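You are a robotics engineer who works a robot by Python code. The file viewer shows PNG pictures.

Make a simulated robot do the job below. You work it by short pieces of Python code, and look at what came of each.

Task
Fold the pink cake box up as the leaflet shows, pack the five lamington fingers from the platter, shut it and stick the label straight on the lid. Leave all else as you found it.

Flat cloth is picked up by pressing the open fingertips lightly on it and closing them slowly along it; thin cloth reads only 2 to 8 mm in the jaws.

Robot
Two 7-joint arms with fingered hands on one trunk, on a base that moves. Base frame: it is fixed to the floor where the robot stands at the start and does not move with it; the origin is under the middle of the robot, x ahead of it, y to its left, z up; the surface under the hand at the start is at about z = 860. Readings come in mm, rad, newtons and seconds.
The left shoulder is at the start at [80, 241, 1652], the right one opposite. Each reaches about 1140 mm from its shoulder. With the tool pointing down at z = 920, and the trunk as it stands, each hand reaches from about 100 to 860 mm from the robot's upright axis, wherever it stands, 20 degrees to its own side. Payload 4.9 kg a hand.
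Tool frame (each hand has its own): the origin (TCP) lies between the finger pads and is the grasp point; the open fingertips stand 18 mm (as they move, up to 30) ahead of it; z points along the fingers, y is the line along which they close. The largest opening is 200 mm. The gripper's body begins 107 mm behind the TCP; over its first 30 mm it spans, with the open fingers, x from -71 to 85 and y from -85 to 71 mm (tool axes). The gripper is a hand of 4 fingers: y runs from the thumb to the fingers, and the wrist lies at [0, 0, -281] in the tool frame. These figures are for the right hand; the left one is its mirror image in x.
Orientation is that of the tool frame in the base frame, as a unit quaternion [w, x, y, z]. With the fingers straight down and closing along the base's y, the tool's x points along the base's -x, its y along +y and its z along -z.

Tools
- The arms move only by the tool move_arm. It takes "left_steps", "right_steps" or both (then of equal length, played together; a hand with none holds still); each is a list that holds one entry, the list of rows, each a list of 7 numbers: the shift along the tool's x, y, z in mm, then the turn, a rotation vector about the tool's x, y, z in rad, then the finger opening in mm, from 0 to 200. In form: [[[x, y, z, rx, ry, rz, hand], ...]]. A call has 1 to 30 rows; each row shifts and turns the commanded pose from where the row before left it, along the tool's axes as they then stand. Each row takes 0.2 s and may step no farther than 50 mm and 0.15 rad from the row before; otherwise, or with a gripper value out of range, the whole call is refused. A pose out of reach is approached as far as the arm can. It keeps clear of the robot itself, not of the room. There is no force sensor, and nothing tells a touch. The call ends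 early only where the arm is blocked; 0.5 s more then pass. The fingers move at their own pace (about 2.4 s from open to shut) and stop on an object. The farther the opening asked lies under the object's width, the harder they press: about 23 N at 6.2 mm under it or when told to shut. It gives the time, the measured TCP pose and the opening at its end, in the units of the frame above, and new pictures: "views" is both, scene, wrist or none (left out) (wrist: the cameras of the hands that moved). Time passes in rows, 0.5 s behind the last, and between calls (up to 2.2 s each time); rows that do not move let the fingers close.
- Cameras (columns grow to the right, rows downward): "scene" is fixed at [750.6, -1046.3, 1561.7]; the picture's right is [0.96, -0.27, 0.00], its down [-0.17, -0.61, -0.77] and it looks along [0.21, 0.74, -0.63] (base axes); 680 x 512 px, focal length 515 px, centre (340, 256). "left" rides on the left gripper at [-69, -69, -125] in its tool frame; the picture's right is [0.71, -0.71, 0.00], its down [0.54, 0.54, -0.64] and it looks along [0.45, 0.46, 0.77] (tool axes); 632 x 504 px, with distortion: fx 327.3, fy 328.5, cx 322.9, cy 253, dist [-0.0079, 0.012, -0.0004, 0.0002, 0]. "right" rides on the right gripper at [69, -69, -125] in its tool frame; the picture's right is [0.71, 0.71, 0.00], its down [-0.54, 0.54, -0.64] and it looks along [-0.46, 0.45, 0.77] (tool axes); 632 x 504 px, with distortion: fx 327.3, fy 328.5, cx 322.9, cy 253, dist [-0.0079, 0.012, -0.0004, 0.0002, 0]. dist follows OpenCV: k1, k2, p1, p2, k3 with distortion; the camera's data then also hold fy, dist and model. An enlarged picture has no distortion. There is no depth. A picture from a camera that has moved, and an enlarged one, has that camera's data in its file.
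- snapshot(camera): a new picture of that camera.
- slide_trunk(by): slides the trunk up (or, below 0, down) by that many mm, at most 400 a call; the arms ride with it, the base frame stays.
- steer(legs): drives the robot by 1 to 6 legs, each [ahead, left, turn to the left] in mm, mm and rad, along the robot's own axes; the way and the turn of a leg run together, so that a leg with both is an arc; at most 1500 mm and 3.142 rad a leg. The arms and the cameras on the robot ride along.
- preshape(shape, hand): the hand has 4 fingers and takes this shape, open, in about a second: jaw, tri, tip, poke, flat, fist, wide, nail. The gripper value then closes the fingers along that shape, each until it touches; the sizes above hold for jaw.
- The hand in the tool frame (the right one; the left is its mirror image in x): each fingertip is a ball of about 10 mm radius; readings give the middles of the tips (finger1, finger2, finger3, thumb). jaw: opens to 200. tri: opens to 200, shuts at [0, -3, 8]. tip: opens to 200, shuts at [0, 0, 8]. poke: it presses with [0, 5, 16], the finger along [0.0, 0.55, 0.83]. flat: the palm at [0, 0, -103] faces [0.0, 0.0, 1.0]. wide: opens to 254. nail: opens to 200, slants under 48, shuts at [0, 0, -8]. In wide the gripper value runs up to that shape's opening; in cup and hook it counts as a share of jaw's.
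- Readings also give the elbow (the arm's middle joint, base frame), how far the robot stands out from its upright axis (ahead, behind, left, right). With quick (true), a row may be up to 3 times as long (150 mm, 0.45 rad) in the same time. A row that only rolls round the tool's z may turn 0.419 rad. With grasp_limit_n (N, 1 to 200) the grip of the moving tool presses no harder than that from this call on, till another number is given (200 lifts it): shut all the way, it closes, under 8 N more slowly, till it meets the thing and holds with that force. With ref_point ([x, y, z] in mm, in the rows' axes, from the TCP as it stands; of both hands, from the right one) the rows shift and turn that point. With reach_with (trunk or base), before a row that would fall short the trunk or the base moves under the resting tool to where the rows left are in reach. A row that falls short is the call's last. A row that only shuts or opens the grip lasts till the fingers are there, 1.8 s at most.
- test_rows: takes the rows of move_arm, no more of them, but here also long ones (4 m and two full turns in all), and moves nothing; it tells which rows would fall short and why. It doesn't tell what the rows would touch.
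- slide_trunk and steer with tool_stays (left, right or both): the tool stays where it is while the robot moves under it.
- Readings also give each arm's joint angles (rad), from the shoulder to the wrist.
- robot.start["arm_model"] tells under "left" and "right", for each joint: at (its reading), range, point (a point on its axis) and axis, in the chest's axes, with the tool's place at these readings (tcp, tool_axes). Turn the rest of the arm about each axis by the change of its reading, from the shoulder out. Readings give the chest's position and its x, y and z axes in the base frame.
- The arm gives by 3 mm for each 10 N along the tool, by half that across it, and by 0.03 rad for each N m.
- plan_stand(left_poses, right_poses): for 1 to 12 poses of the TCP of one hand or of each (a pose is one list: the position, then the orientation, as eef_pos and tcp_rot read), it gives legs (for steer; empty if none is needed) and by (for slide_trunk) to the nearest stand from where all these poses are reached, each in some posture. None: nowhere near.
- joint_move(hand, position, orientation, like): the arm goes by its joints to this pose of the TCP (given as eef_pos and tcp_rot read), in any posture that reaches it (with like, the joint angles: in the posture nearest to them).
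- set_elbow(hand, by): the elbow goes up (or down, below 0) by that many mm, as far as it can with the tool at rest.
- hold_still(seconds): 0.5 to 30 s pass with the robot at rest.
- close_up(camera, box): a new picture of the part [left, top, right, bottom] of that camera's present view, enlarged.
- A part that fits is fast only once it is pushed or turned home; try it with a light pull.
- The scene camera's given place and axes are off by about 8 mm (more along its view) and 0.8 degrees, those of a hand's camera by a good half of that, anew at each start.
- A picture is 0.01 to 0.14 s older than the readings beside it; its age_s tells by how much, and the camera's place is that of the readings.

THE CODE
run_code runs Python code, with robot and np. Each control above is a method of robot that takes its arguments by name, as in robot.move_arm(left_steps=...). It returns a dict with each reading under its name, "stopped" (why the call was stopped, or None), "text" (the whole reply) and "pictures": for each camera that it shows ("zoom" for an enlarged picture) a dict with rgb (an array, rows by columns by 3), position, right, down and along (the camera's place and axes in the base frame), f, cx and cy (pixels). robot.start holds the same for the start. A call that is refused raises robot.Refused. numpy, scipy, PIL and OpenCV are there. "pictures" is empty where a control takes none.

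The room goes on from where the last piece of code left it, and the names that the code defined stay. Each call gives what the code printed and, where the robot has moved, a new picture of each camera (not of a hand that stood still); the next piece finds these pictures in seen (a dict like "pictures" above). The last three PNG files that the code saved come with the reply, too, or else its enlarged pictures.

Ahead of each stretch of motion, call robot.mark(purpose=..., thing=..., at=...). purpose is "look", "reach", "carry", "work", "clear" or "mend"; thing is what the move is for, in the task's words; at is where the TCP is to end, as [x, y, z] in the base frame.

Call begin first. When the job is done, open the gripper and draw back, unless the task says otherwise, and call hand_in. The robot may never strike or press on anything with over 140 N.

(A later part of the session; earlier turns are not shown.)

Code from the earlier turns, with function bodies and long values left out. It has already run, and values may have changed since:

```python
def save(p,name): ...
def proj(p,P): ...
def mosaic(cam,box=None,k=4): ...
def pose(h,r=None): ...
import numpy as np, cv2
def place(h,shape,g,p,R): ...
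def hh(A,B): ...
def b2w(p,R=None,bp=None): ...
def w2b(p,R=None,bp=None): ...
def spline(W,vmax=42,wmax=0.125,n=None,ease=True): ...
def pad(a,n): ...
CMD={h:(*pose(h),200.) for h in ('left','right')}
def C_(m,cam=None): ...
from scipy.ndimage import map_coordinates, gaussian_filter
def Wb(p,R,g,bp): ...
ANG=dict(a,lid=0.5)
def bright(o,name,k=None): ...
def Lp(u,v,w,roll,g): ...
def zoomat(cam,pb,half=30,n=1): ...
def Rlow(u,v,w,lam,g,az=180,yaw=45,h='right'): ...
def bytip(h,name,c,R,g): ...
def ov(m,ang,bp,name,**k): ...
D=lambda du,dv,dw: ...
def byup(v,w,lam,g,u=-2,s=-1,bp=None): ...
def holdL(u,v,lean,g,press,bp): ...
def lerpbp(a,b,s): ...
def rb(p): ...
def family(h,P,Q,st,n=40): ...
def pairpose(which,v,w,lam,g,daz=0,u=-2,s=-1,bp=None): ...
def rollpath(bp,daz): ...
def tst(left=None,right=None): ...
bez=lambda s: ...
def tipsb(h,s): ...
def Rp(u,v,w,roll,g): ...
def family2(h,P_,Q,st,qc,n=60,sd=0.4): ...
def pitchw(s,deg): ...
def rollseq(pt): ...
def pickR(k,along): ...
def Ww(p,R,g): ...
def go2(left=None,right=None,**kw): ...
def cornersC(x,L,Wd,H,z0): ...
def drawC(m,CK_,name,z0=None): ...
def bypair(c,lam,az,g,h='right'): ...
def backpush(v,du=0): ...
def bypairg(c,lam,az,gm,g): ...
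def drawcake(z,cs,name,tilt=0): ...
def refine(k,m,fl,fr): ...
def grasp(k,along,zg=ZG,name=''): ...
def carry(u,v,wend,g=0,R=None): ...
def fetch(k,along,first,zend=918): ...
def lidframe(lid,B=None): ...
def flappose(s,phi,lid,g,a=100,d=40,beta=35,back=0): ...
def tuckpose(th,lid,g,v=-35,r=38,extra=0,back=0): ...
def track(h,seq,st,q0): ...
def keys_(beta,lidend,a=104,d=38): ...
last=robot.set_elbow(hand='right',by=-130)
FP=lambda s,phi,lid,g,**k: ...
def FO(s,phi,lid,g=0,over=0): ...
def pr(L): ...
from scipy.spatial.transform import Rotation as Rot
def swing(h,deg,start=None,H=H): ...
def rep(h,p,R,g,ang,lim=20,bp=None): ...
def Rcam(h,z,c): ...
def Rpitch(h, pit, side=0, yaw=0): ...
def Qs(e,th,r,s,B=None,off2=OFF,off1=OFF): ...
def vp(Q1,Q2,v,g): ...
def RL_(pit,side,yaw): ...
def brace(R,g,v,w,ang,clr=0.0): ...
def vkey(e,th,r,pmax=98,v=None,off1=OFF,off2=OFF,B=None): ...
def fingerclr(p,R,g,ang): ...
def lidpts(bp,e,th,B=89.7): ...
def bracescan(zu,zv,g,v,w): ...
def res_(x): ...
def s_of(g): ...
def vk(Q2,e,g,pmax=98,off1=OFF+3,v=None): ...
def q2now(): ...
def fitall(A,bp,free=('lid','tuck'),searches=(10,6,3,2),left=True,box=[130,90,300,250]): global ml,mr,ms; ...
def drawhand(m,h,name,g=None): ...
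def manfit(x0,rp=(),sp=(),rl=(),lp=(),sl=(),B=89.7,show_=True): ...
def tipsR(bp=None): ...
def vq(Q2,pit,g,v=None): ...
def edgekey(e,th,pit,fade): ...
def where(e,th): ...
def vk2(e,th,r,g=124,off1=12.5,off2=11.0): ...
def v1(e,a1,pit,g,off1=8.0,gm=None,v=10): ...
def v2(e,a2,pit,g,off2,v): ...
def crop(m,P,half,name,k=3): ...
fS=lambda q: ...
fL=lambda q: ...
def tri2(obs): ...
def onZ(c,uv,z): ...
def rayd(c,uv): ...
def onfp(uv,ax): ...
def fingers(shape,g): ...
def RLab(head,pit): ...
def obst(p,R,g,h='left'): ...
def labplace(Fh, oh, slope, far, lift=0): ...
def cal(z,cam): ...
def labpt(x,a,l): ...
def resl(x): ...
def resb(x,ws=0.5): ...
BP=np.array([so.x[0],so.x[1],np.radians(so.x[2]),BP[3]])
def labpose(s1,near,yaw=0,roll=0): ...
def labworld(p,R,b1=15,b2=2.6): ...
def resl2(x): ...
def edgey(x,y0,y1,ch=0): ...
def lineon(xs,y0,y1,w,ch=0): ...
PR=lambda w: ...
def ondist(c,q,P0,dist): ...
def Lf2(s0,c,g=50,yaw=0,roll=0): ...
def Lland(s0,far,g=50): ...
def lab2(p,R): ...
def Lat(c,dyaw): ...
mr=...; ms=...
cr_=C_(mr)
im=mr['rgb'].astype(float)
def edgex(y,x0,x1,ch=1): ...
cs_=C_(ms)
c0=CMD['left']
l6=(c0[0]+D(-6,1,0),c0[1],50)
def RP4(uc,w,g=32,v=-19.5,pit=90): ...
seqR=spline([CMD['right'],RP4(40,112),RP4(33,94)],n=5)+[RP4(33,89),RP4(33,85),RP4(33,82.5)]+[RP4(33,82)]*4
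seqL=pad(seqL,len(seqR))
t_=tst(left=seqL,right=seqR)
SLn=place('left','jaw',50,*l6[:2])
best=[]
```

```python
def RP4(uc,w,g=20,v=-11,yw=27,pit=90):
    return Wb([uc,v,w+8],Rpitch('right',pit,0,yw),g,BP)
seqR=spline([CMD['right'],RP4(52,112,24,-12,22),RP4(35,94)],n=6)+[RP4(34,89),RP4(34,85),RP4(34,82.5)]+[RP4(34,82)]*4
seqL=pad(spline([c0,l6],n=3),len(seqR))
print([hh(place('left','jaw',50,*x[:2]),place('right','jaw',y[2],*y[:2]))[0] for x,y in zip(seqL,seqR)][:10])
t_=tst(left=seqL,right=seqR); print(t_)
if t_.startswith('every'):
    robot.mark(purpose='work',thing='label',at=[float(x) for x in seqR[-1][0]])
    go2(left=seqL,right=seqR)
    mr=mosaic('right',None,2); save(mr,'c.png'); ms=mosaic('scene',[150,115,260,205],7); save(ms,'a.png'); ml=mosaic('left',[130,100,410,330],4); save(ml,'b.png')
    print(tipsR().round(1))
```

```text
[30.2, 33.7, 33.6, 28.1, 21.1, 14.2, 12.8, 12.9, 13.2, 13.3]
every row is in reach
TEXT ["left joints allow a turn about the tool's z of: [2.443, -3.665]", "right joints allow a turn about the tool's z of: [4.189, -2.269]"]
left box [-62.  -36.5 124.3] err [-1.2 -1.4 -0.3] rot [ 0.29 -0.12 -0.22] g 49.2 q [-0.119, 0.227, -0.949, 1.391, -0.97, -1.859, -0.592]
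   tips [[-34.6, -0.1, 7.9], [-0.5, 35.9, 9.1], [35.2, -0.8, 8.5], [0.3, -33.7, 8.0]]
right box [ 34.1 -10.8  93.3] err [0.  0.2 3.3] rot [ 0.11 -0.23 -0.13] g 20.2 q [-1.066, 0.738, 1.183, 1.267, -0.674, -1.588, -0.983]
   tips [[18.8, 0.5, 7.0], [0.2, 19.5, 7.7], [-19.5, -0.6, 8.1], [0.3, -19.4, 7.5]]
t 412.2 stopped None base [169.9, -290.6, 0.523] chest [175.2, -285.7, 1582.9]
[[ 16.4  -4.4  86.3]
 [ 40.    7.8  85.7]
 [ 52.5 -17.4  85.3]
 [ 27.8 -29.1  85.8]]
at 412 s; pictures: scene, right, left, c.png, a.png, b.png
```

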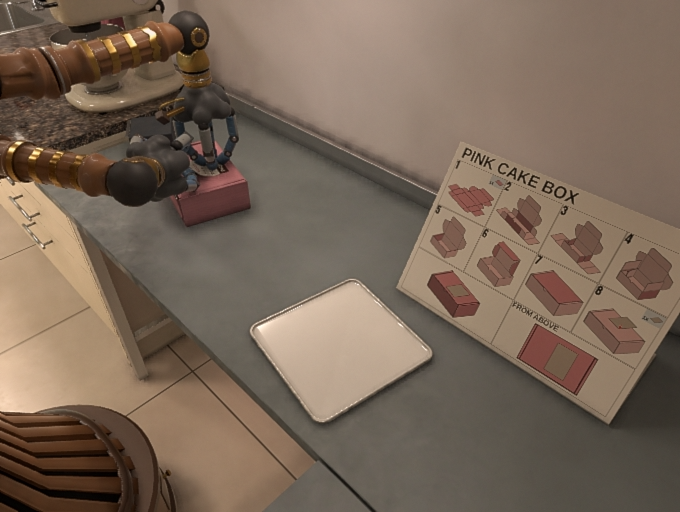

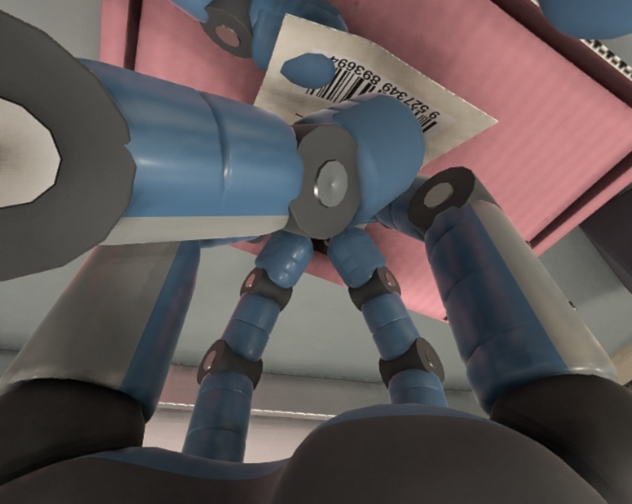

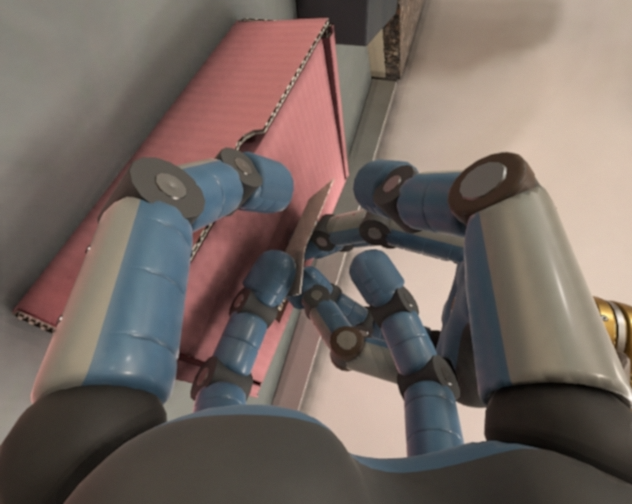

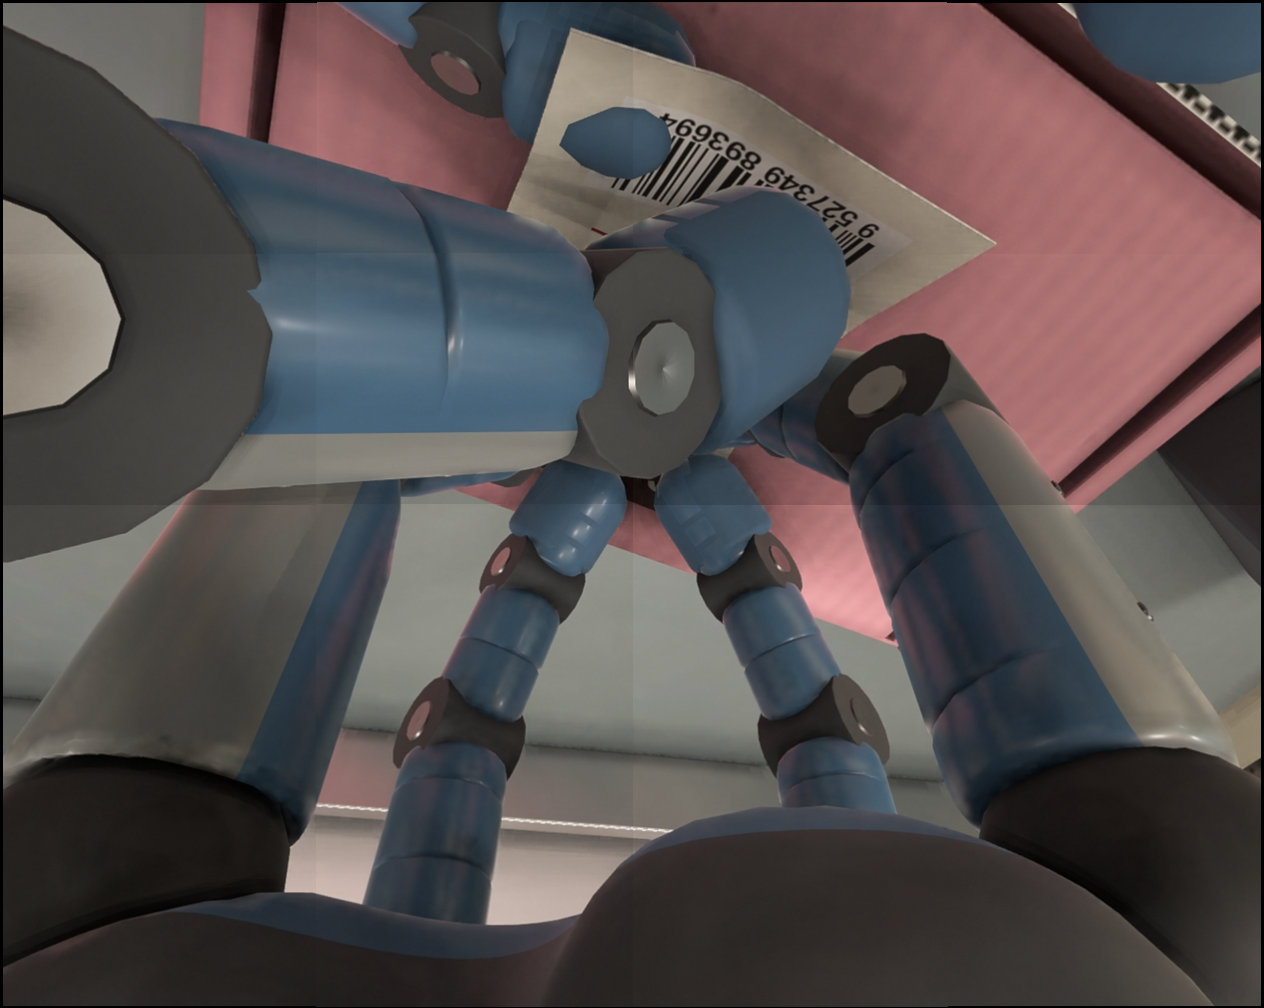

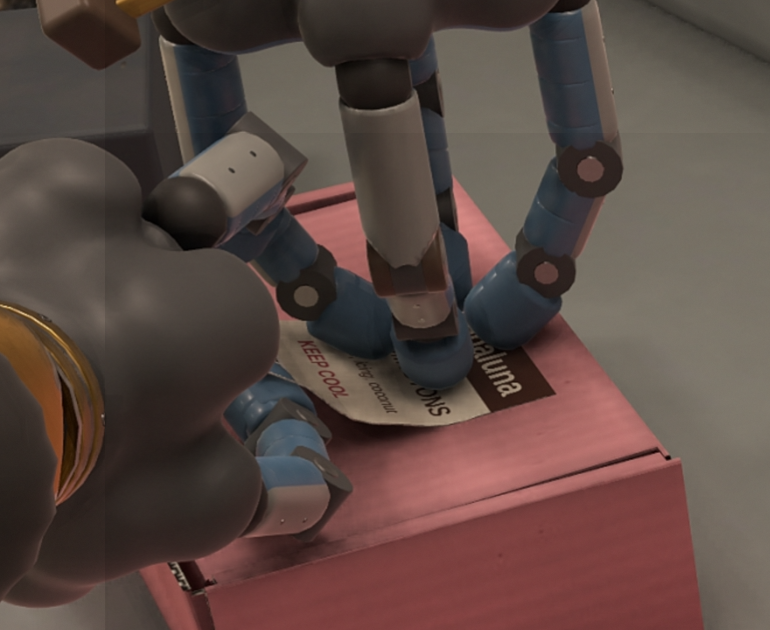

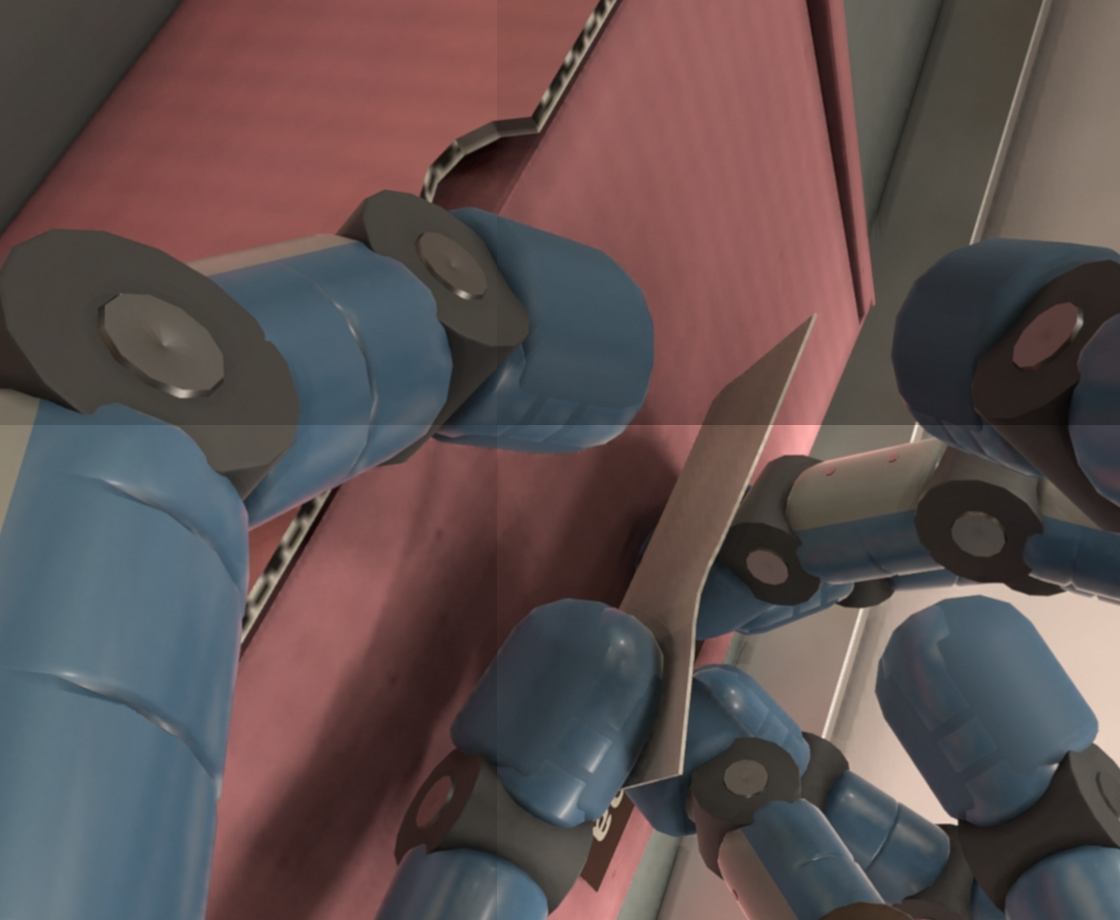

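```python
c0=CMD['left']; dirb=D(-0.85,-0.53,0)
seqL=[(c0[0]+dirb*d,c0[1],50) for d in (2,5,8,12,16)]
robot.mark(purpose='clear',thing='label',at=[float(x) for x in seqL[-1][0]])
go2(left=seqL)
mr=mosaic('right',None,2); save(mr,'c.png'); ms=mosaic('scene',[150,115,260,205],7); save(ms,'a.png'); ml=mosaic('left',[130,100,410,330],4); save(ml,'b.png')
```

```text
TEXT ["left joints allow a turn about the tool's z of: [2.443, -3.491]"]
left box [-74.1 -42.7 123.8] err [-0.3  1.1 -0.8] rot [ 0.32 -0.05 -0.04] g 49.7 q [-0.126, 0.208, -0.955, 1.407, -0.986, -1.876, -0.588]
   tips [[-34.6, -0.1, 7.9], [-0.2, 35.0, 8.8], [35.2, -0.8, 8.5], [0.3, -33.7, 8.0]]
right box [ 33.6 -10.   95.3] err [-0.6  0.8  5.3] rot [ 0.23 -0.01 -0.13] g 21.1 q [-1.066, 0.74, 1.183, 1.271, -0.67, -1.59, -0.986]
   tips [[22.0, 0.0, 8.7], [0.2, 19.5, 7.7], [-19.9, -0.4, 7.5], [-0.5, -21.5, 8.0]]
t 413.9 stopped None base [169.9, -290.6, 0.523] chest [175.4, -285.3, 1582.9]
at 414 s; pictures: scene, left, c.png, a.png, b.png
```

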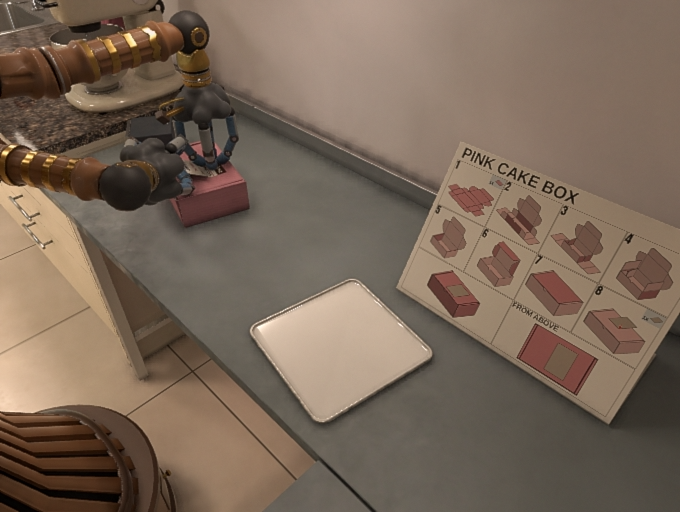

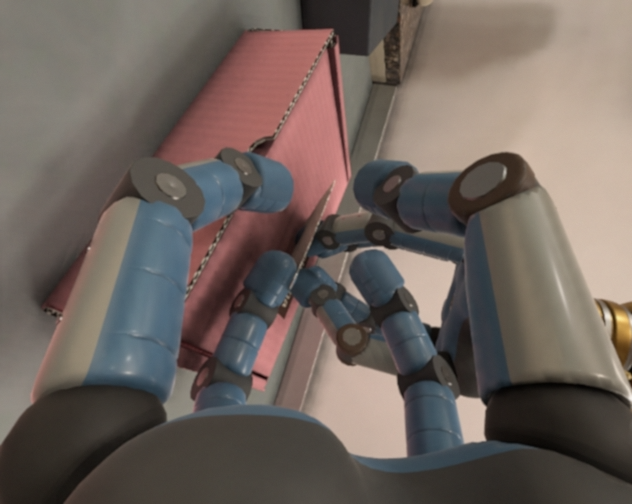

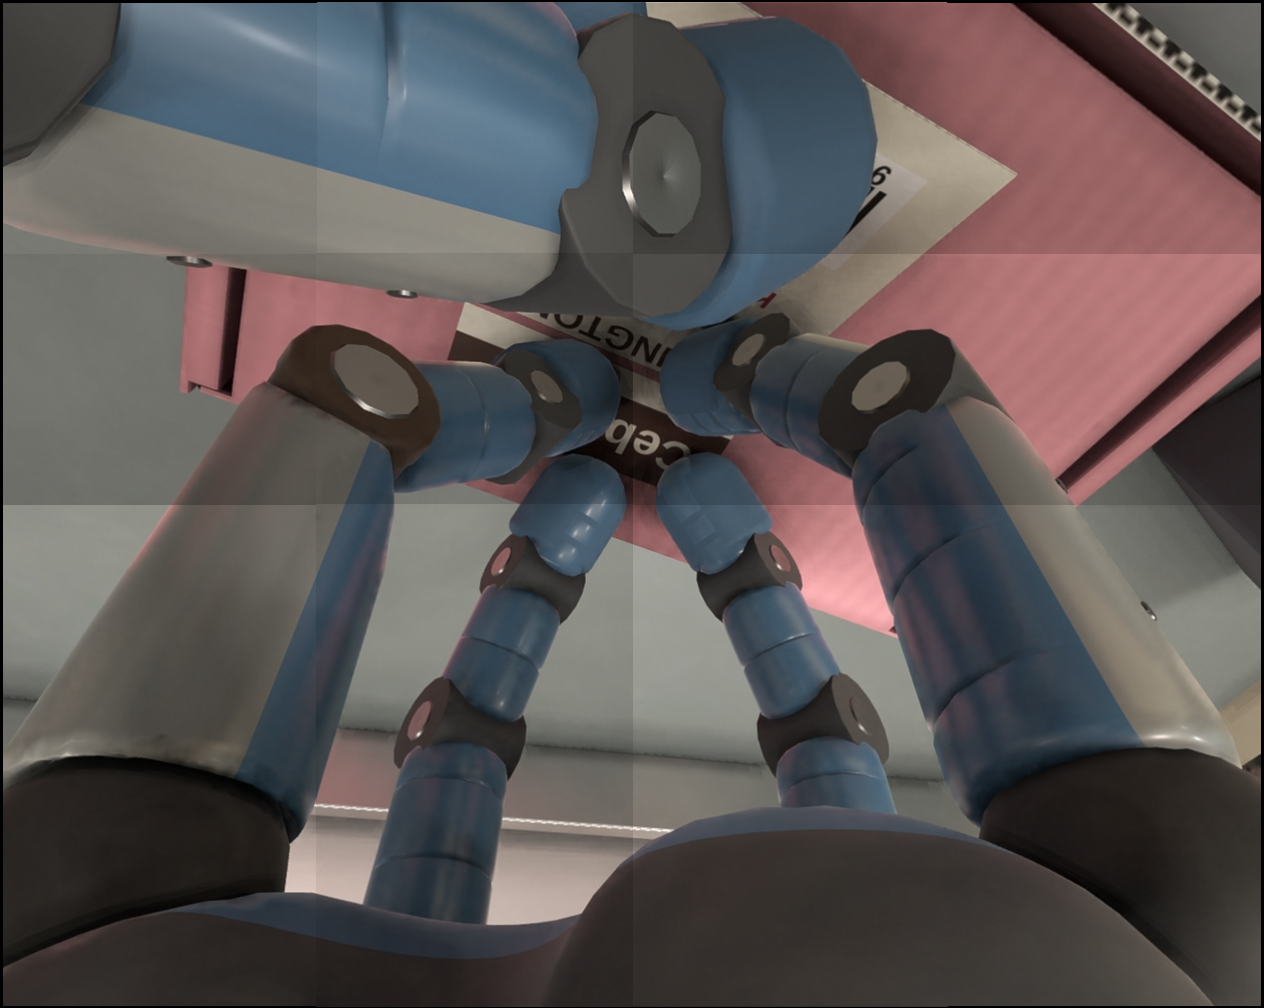

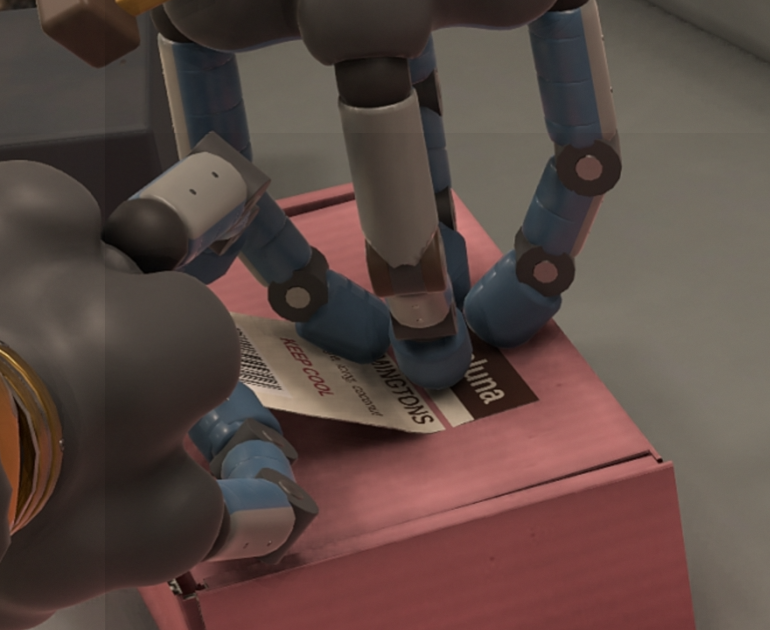

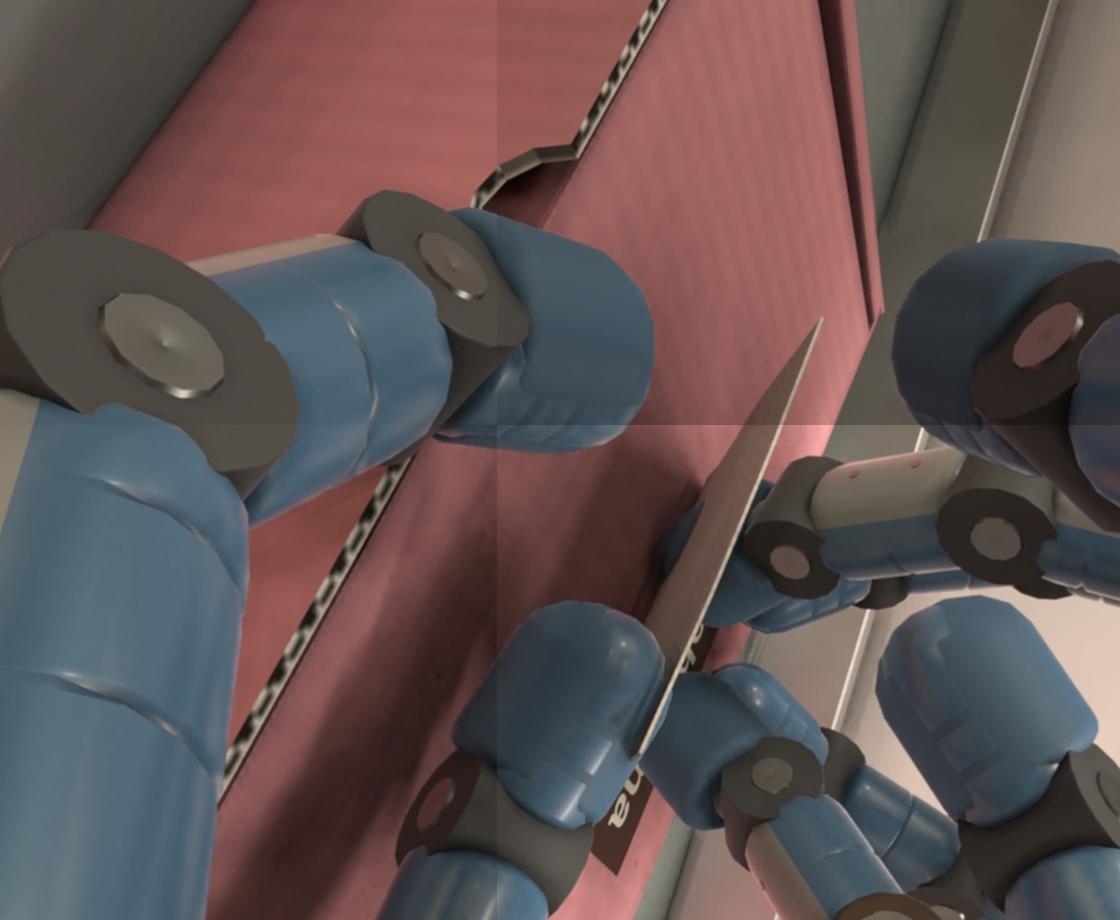

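```python
cs_=C_(ms); cr_=C_(mr); cl_=C_(ml)
NL,e=tri2([(cr_,(1017,173)),(cl_,(822,318))]); print('NL',w2b(NL).round(1),e)
NRs=ondist(cl_,(641,753),NL,76); print([w2b(P).round(1) for P in NRs],[np.array(proj(cr_,P)).ravel()[:2].round() for P in NRs],[np.array(proj(cs_,P)).ravel()[:2].round() for P in NRs])
p,R=pose('left'); f2w=p+R@np.array(last['left_fingertips'][1]); print('f2',w2b(f2w).round(1))
HR=onZ(cs_,(425,433),BP[3]+76.5); print('hinge right',w2b(HR).round(1),'far right',w2b(onZ(cs_,(539,400),BP[3]+77)).round(1),'box corner',w2b(onZ(cs_,(672,463),BP[3]+77.3)).round(1))
for NR in NRs:
    l_=(NL-NR)/76; a_=HR-NR; print('len',np.linalg.norm(a_).round(1),'dot',(a_@l_).round(1)); a_-=l_*(a_@l_); a_/=np.linalg.norm(a_); n_=np.cross(a_,l_); q=f2w-NR; print('  f2 a,l,n',round(q@a_,1),round(q@l_,1),round(q@n_,1))
z=zoomat('scene',w2b(f2w),14,3); bright(z,'a.png')
z=robot.close_up(camera='left',box=[235,235,335,315])['pictures']['zoom']; save(z,'b.png')
z=robot.close_up(camera='right',box=[220,0,420,160])['pictures']['zoom']; save(z,'c.png')
```

```text
NL [-55.7  13.5 108.7] [np.float64(0.4), np.float64(0.4)]
[array([-55.3, -62.5, 109.6]), array([-19.5, -52.2,  96.2])] [array([ 576., -122.]), array([557., 173.])] [array([205., 391.]), array([315., 385.])]
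f2 [-51.6 -53.9  97.9]
hinge right [  9.7 -65.3  76.5] far right [ 49.1 -64.3  77. ] box corner [  73.4 -123.1   77.3]
len 73.0 dot -2.7
  f2 a,l,n 8.6 8.7 -8.6
len 37.6 dot -28.5
  f2 a,l,n -22.4 14.0 -18.4
at 414 s; pictures: a.png, b.png, c.png
```

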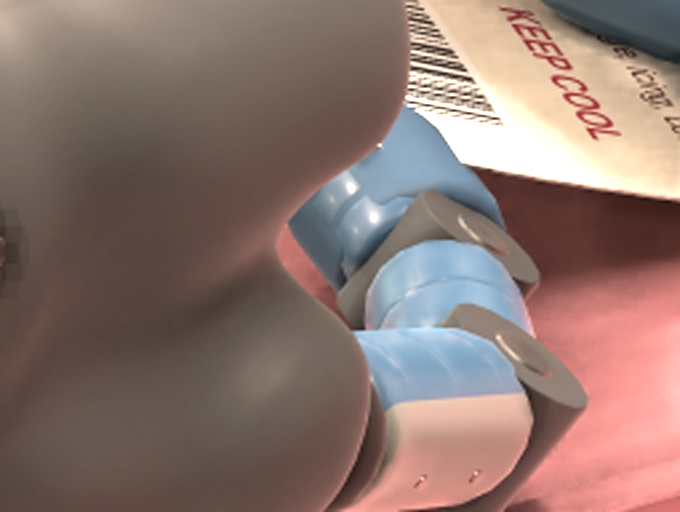

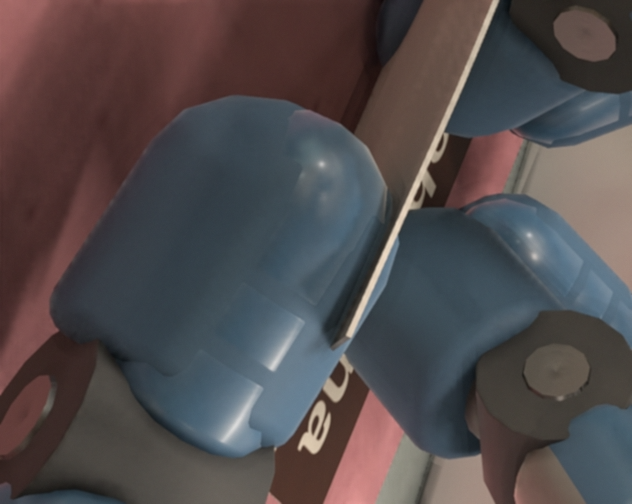

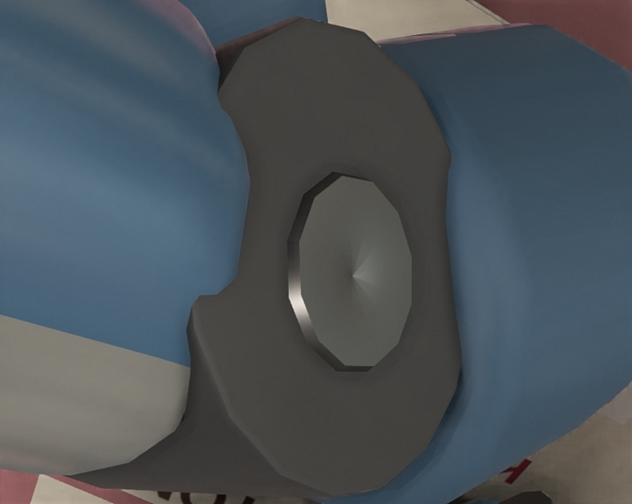

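```python
c0=CMD['left']; dirb=D(-0.92,-0.39,0)
seqL=[c0,c0]+[(c0[0]+dirb*d,c0[1],50) for d in (2,5,8,11,14)]
seqR=pad([RP4(34.5,80),RP4(35,78)],len(seqL))
go2(left=seqL,right=seqR)
mr=mosaic('right',None,2); save(mr,'c.png'); ms=mosaic('scene',[150,115,260,205],7); save(ms,'a.png'); ml=mosaic('left',[130,100,410,330],4); save(ml,'b.png')
```

```text
TEXT ["left joints allow a turn about the tool's z of: [2.443, -3.491]", "right joints allow a turn about the tool's z of: [4.189, -2.269]"]
left box [-88.8 -48.2 123.2] err [-2.   0.7 -1.4] rot [ 0.29 -0.12 -0.22] g 49.8 q [-0.124, 0.183, -0.96, 1.429, -1.004, -1.887, -0.592]
   tips [[-34.6, -0.1, 7.9], [0.2, 35.2, 7.9], [35.2, -0.8, 8.5], [0.3, -33.7, 8.0]]
right box [ 35.  -10.1  94.8] err [-0.3  0.9  8.8] rot [ 0.11 -0.12 -0.13] g 19.4 q [-1.058, 0.744, 1.178, 1.255, -0.674, -1.585, -0.983]
   tips [[19.4, 0.5, 9.1], [0.2, 19.5, 7.7], [-18.8, -0.9, 8.2], [-0.8, -19.8, 8.2]]
t 415.9 stopped None base [170.0, -290.6, 0.523] chest [176.0, -288.2, 1582.9]
at 416 s; pictures: scene, left, c.png, a.png, b.png
```

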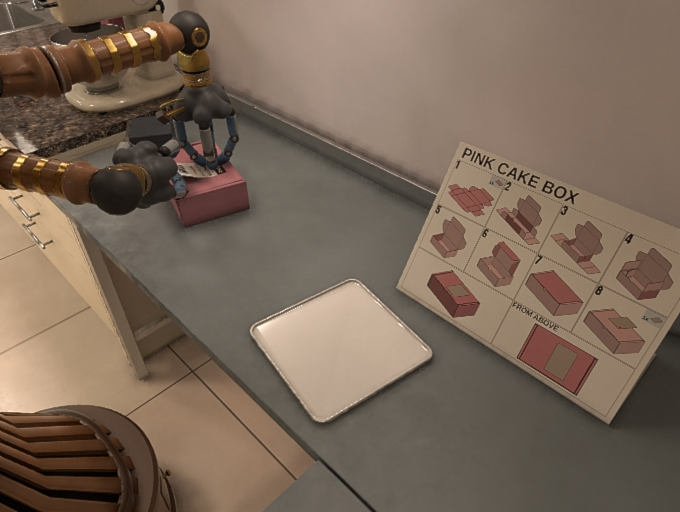

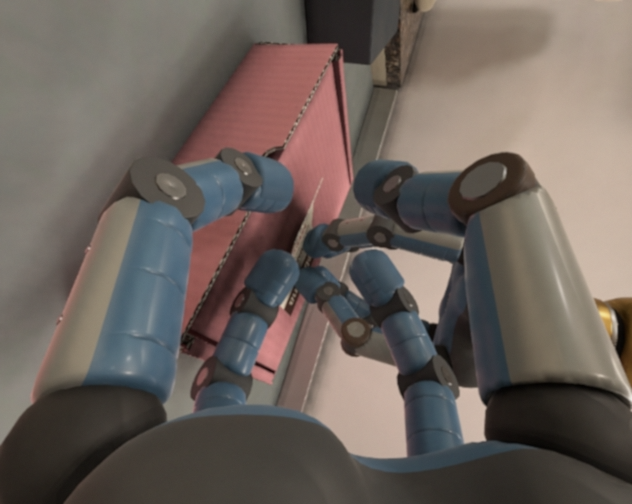

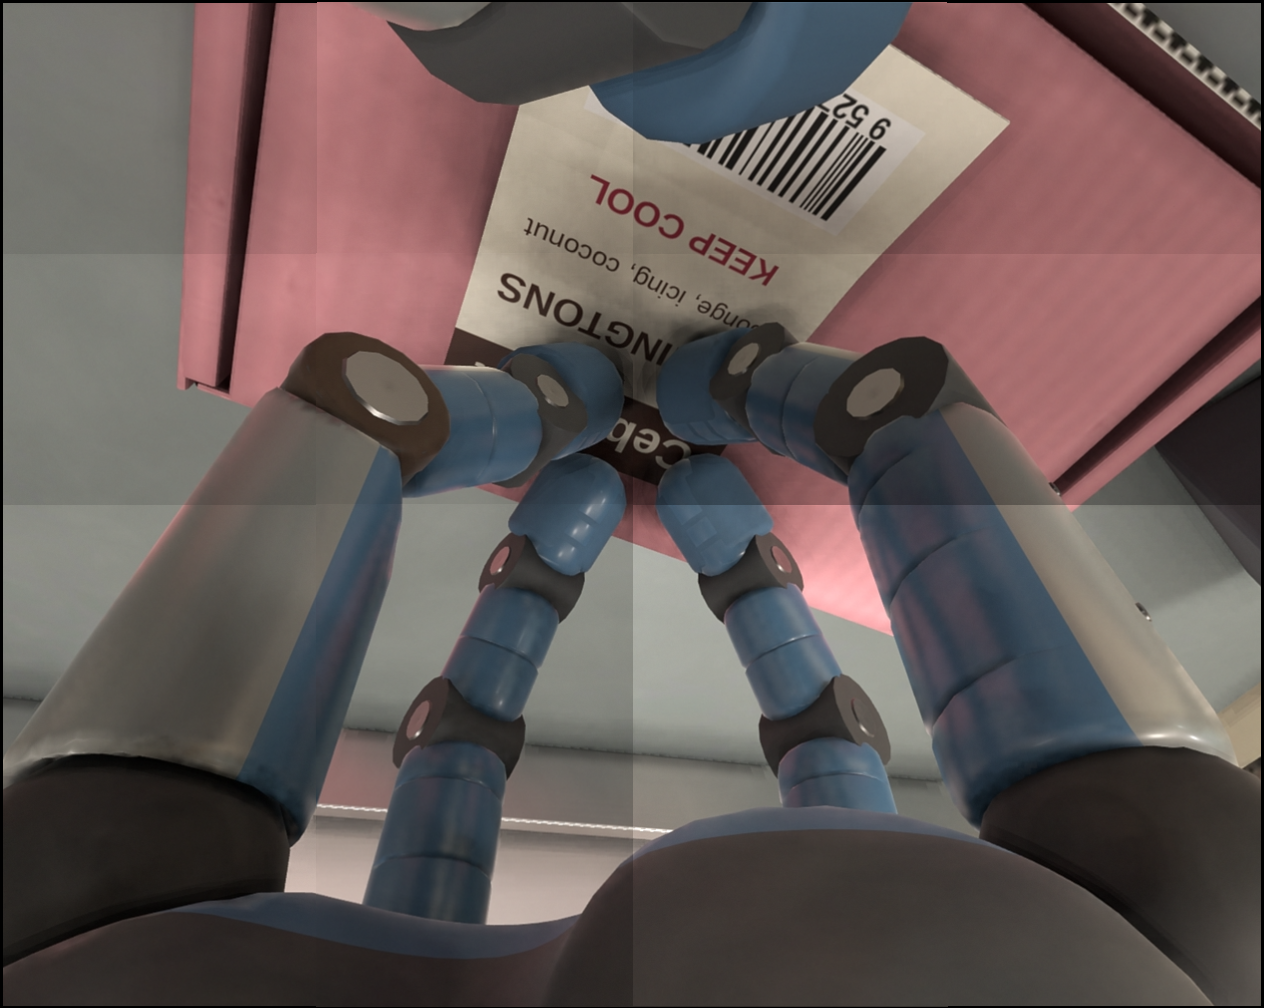

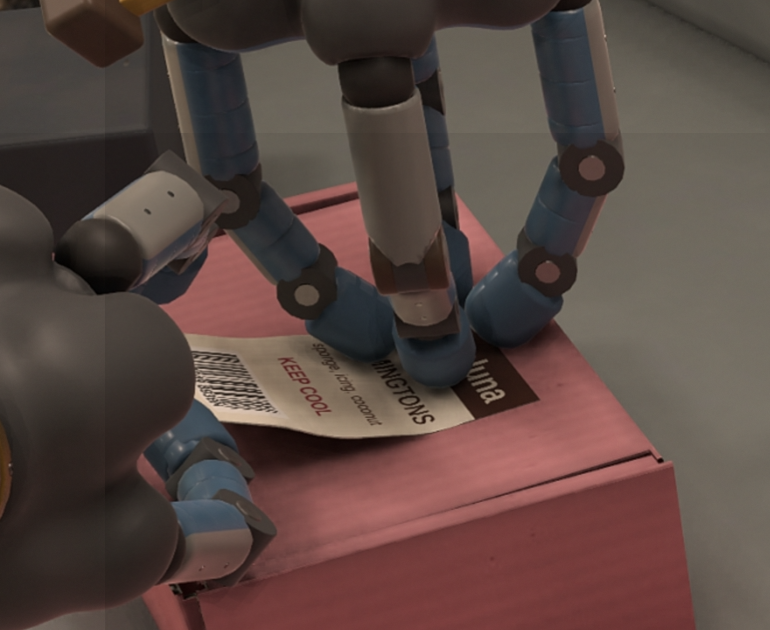

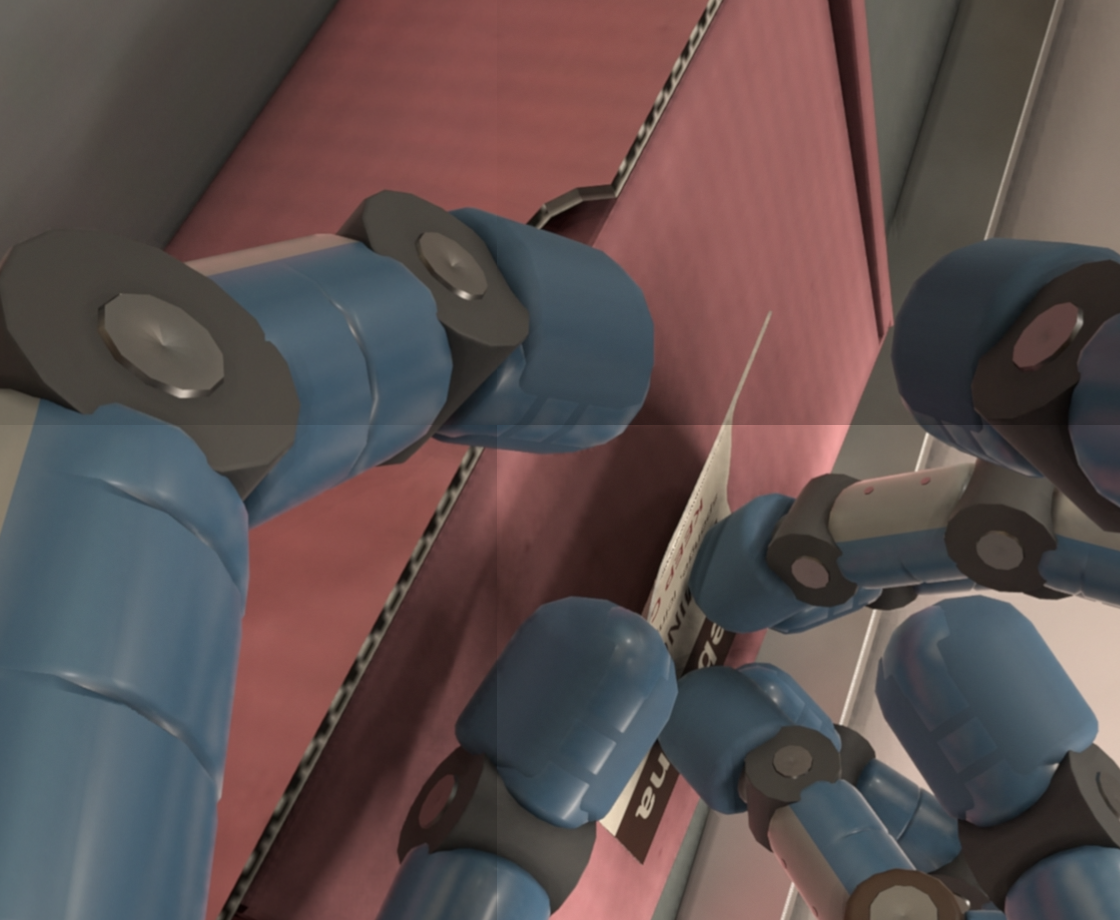

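```python
c0=CMD['left']; dirb=D(-0.92,-0.39,0)
first=[(c0[0]+dirb*d+[0,0,u_],c0[1],50) for d,u_ in [(4,0),(9,0.5),(17,2)]]
Rend=Rot.from_euler('Z',-25,degrees=True).as_matrix()@c0[1]
rest=spline([first[-1],(c0[0]+dirb*60+[0,0,22],Rot.from_euler('Z',-5,degrees=True).as_matrix()@c0[1],56),(c0[0]+D(-150,0,95),Rend,70)],30,0.1)
seqL=first+rest; print(len(seqL))
t_=tst(left=seqL); print(t_)
SR=place('right','jaw',20,*pose('right')); print([hh(place('left','jaw',x[2],*x[:2]),SR)[0] for x in seqL])
if t_.startswith('every'):
    robot.mark(purpose='clear',thing='label',at=[float(x) for x in seqL[-1][0]])
    go2(left=seqL)
    mr=mosaic('right',None,2); save(mr,'c.png'); ms=mosaic('scene',[150,115,260,205],7); save(ms,'a.png')
```

```text
11
left hand would fall short: row 11 (row 11: the arm would meet the robot's body; short by 10.0 mm and 0.035 rad; the last pose is in reach with the trunk moved by 100.0 mm; with reach_with the robot looks for a place from which th
[16.3, 17.3, 18.9, 21.6, 29.0, 35.1, 46.3, 63.2, 84.1, 104.1, 115.1]
at 416 s; pictures: scene
```

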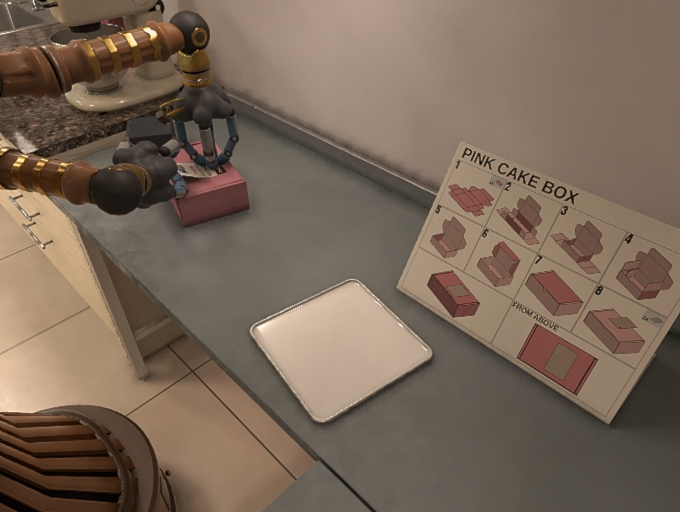

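```python
Rend=Rot.from_euler('Z',-32,degrees=True).as_matrix()@c0[1]
rest=spline([first[-1],(c0[0]+dirb*55+[0,0,16],Rot.from_euler('Z',-4,degrees=True).as_matrix()@c0[1],56),(c0[0]+D(-135,120,75),Rend,70)],34,0.11)
seqL=first+rest; print(len(seqL))
t_=tst(left=seqL); print(t_)
print([hh(place('left','jaw',x[2],*x[:2]),SR)[0] for x in seqL],[min(rep('left',*x,ANG,200).values())[0] for x in seqL],obst(*seqL[-1]))
if t_.startswith('every'):
    robot.mark(purpose='clear',thing='label',at=[float(x) for x in seqL[-1][0]])
    go2(left=seqL)
    mr=mosaic('right',None,2); save(mr,'c.png'); ms=mosaic('scene',[150,115,260,205],7); save(ms,'a.png')
```

```text
12
every row is in reach
[16.3, 17.3, 18.9, 23.0, 31.0, 37.9, 48.2, 60.8, 75.9, 95.2, 117.1, 131.5] [3.7, 4.2, 5.7, 10.1, 25.7, 47.2, 68.9, 89.6, 108.6, 125.5, 137.9, 143.3] {}
TEXT ["left joints allow a turn about the tool's z of: [1.92, -1.047]"]
left box [-222.    70.   199.8] err [ 0.2 -0.6  0.2] rot [ 0.15 -0.06 -0.09] g 69.9 q [-0.284, -0.656, -0.234, 2.227, -1.175, -0.846, -1.152]
   tips [[-44.8, 0.2, 8.7], [-0.4, 45.1, 7.3], [45.0, -0.6, 7.6], [-0.3, -44.9, 7.8]]
right box [35.1 -9.9 94.7] err [-0.2  1.1  8.7] rot [-0.02 -0.46 -0.13] g 19.5 q [-1.056, 0.742, 1.176, 1.251, -0.677, -1.578, -0.979]
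   tips [[18.6, 0.5, 8.0], [0.2, 19.5, 7.7], [-18.8, 0.0, 8.3], [0.2, -18.8, 7.8]]
t 419.6 stopped None base [169.9, -290.6, 0.523] chest [172.7, -288.1, 1582.7]
at 420 s; pictures: scene, left, c.png, a.png
```

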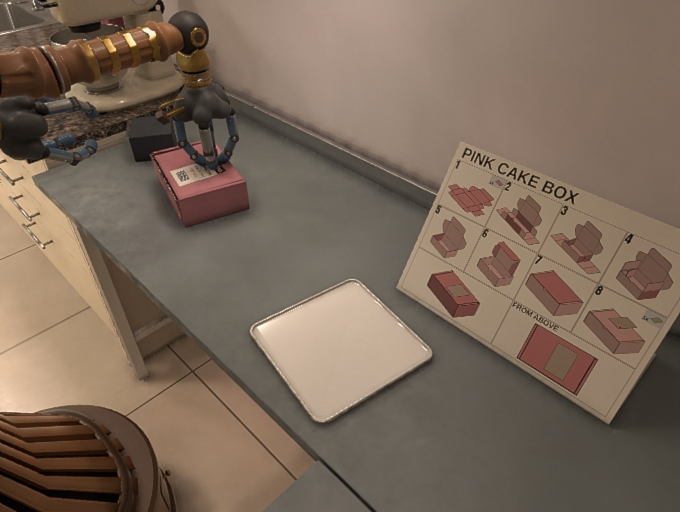

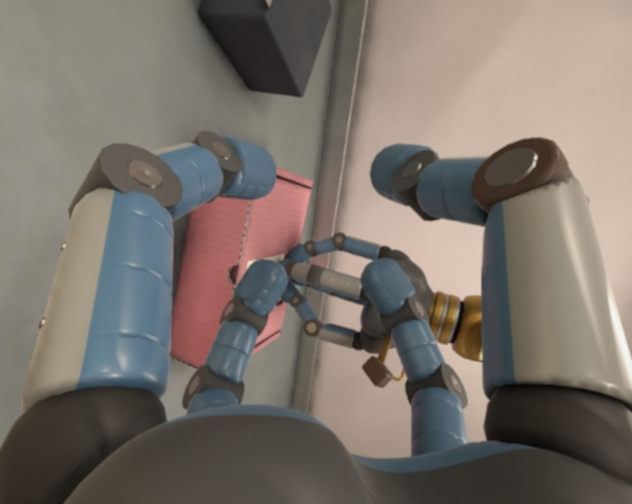

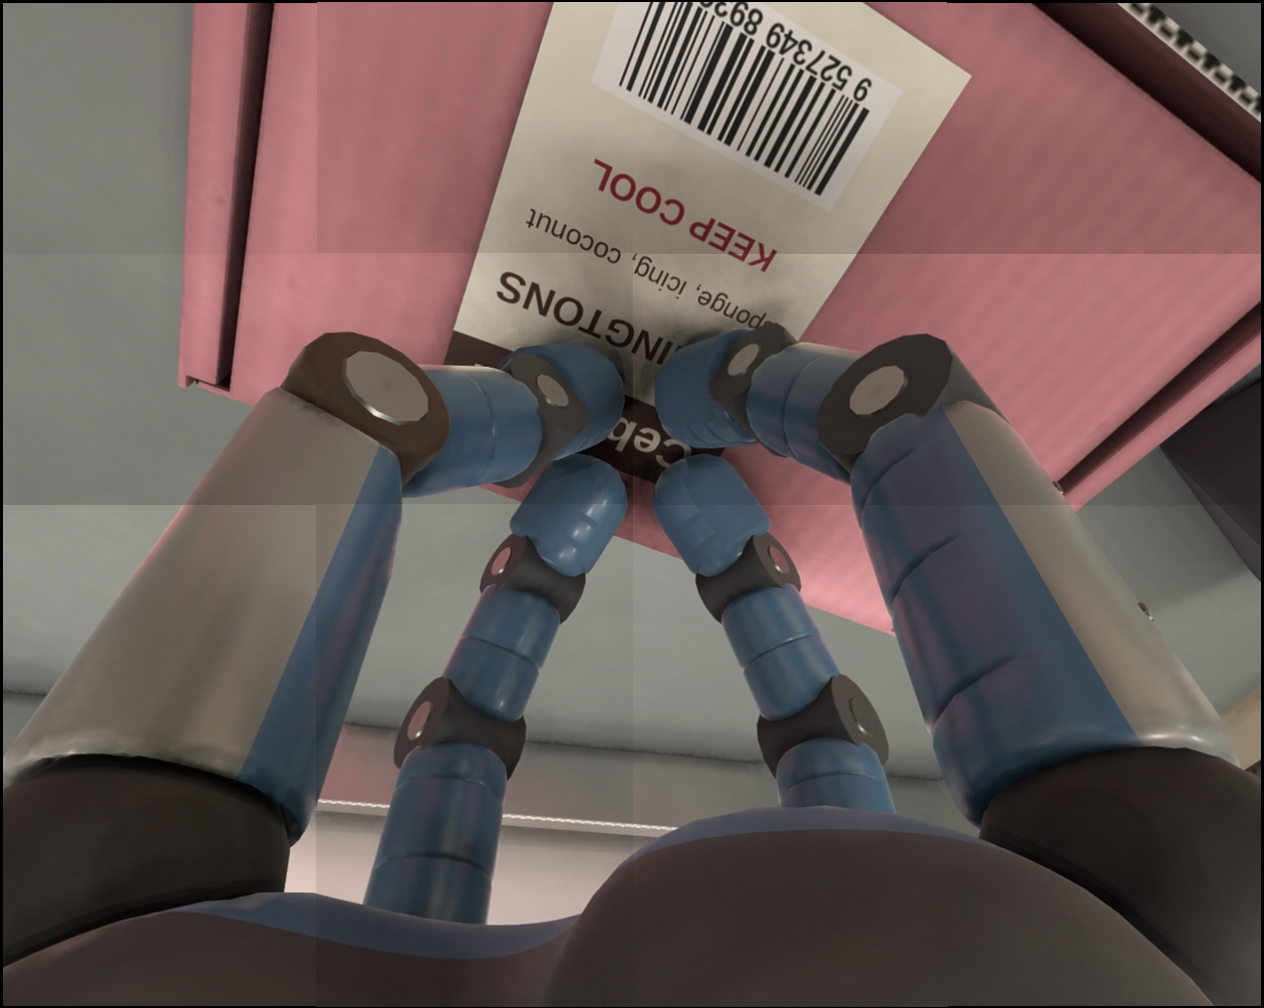

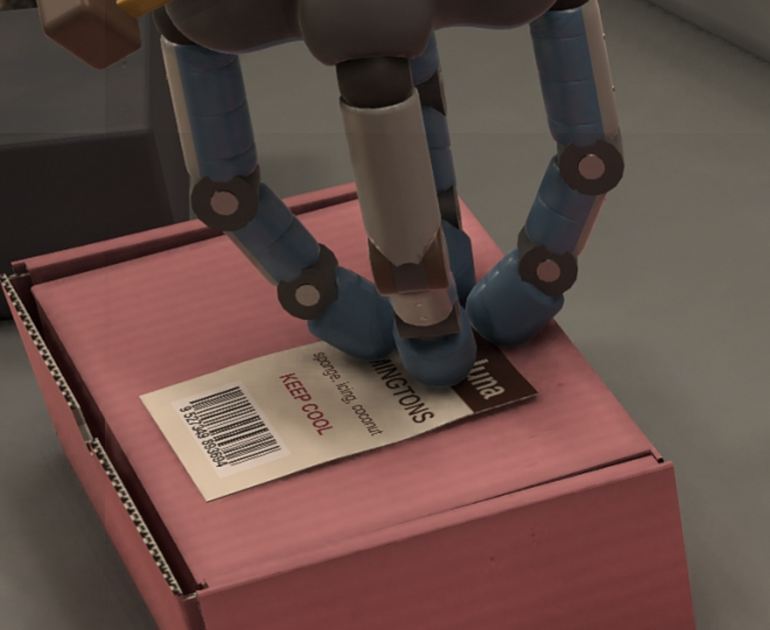

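```python
cs_=C_(ms); cr_=C_(mr)
def bx(c,q,w=77): return w2b(onZ(c,q,BP[3]+w)).round(1)
print('R: gap right',bx(cr_,(262,3),76),bx(cr_,(223,385),76),'corner BR',bx(cr_,(179,387)),'gap left',bx(cr_,(1260,310),76),bx(cr_,(1056,484),76),'back',bx(cr_,(640,541),76.5),bx(cr_,(893,635),76.5),'front lid',bx(cr_,(1040,3),75),bx(cr_,(1260,184),75))
print('R: label NL',bx(cr_,(971,76),76.5),'borderR',bx(cr_,(454,331)),'right edge',bx(cr_,(554,2),76.5),'left edge',bx(cr_,(797,343)),'near edge',bx(cr_,(865,2),76.5),'far',bx(cr_,(640,479)))
print('S: NL',bx(cs_,(140,396),76.5),'NR',bx(cs_,(206,501),76.5),'FR',bx(cs_,(537,396)),'BR',bx(cs_,(672,463)),'lid FL',bx(cs_,(33,287),75),'wall FRt',bx(cs_,(197,596)))
print(tri2([(cs_,(140,396)),(cr_,(971,76))])[0][2]-BP[3], tri2([(cs_,(472,414)),(cr_,(454,331))])[0][2]-BP[3], tri2([(cs_,(672,463)),(cr_,(179,387))])[0][2]-BP[3])
```

```text
R: gap right [ -15.5 -109.1   76. ] [  70.3 -109.5   76. ] corner BR [  75.  -118.9   77. ] gap left [-59.6 103.7  76. ] [ -1.5 103.7  76. ] back [71.3  8.1 76.5] [ 72.2 107.7  76.5] front lid [-77.2  13.2  75. ] [-76.4  77.5  75. ]
R: label NL [-63.4   9.7  76.5] borderR [ 29.2 -61.7  77. ] right edge [-38.7 -63.4  76.5] left edge [-4.6 12.2 77. ] near edge [-63.2 -14.9  76.5] far [49.3 -2.8 77. ]
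S: NL [-65.7   3.3  76.5] NR [-64.3 -71.3  76.5] FR [ 49.4 -61.5  77. ] BR [  73.5 -122.6   77. ] lid FL [-78.7  97.2  75. ] wall FRt [ -81.6 -124.2   77. ]
71.50840951241366 77.34167695402516 75.60620069093841
at 420 s; pictures: none, as the robot has not moved
```

```python
def labmeasure():
    global mr,ms,cr_,cs_
    mr=mosaic('right',None,2); ms=mosaic('scene',[140,130,260,215],7); cr_=C_(mr); cs_=C_(ms); save(mr,'c.png'); save(ms,'a.png')
seqR=[RP4(35,80.5,yw=26.5),RP4(35,82,yw=25.4),RP4(35,82.5,yw=24.8)]
robot.mark(purpose='work',thing='label',at=[float(x) for x in seqR[-1][0]])
go2(right=seqR); labmeasure()
```

```text
TEXT ["right joints allow a turn about the tool's z of: [4.189, -2.269]"]
left box [-221.9   69.8  199.8] err [ 0.3 -0.8  0.2] rot [ 0.14  0.22 -0.09] g 69.9 q [-0.284, -0.658, -0.234, 2.227, -1.176, -0.848, -1.152]
   tips [[-44.8, 0.2, 8.7], [-0.4, 45.1, 7.3], [45.0, -0.6, 7.6], [-0.3, -44.9, 7.8]]
right box [ 33.3 -10.4  94.7] err [-1.8  0.2  4.2] rot [-0.02 -0.34 -0.11] g 20.3 q [-1.061, 0.744, 1.183, 1.258, -0.679, -1.581, -0.948]
   tips [[18.6, 0.5, 8.0], [-0.3, 19.6, 8.8], [-21.6, 2.1, 8.3], [-0.9, -20.3, 7.4]]
t 420.7 stopped None base [169.9, -290.6, 0.523] chest [172.3, -286.9, 1582.9]
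at 421 s; pictures: scene, c.png, a.png
```

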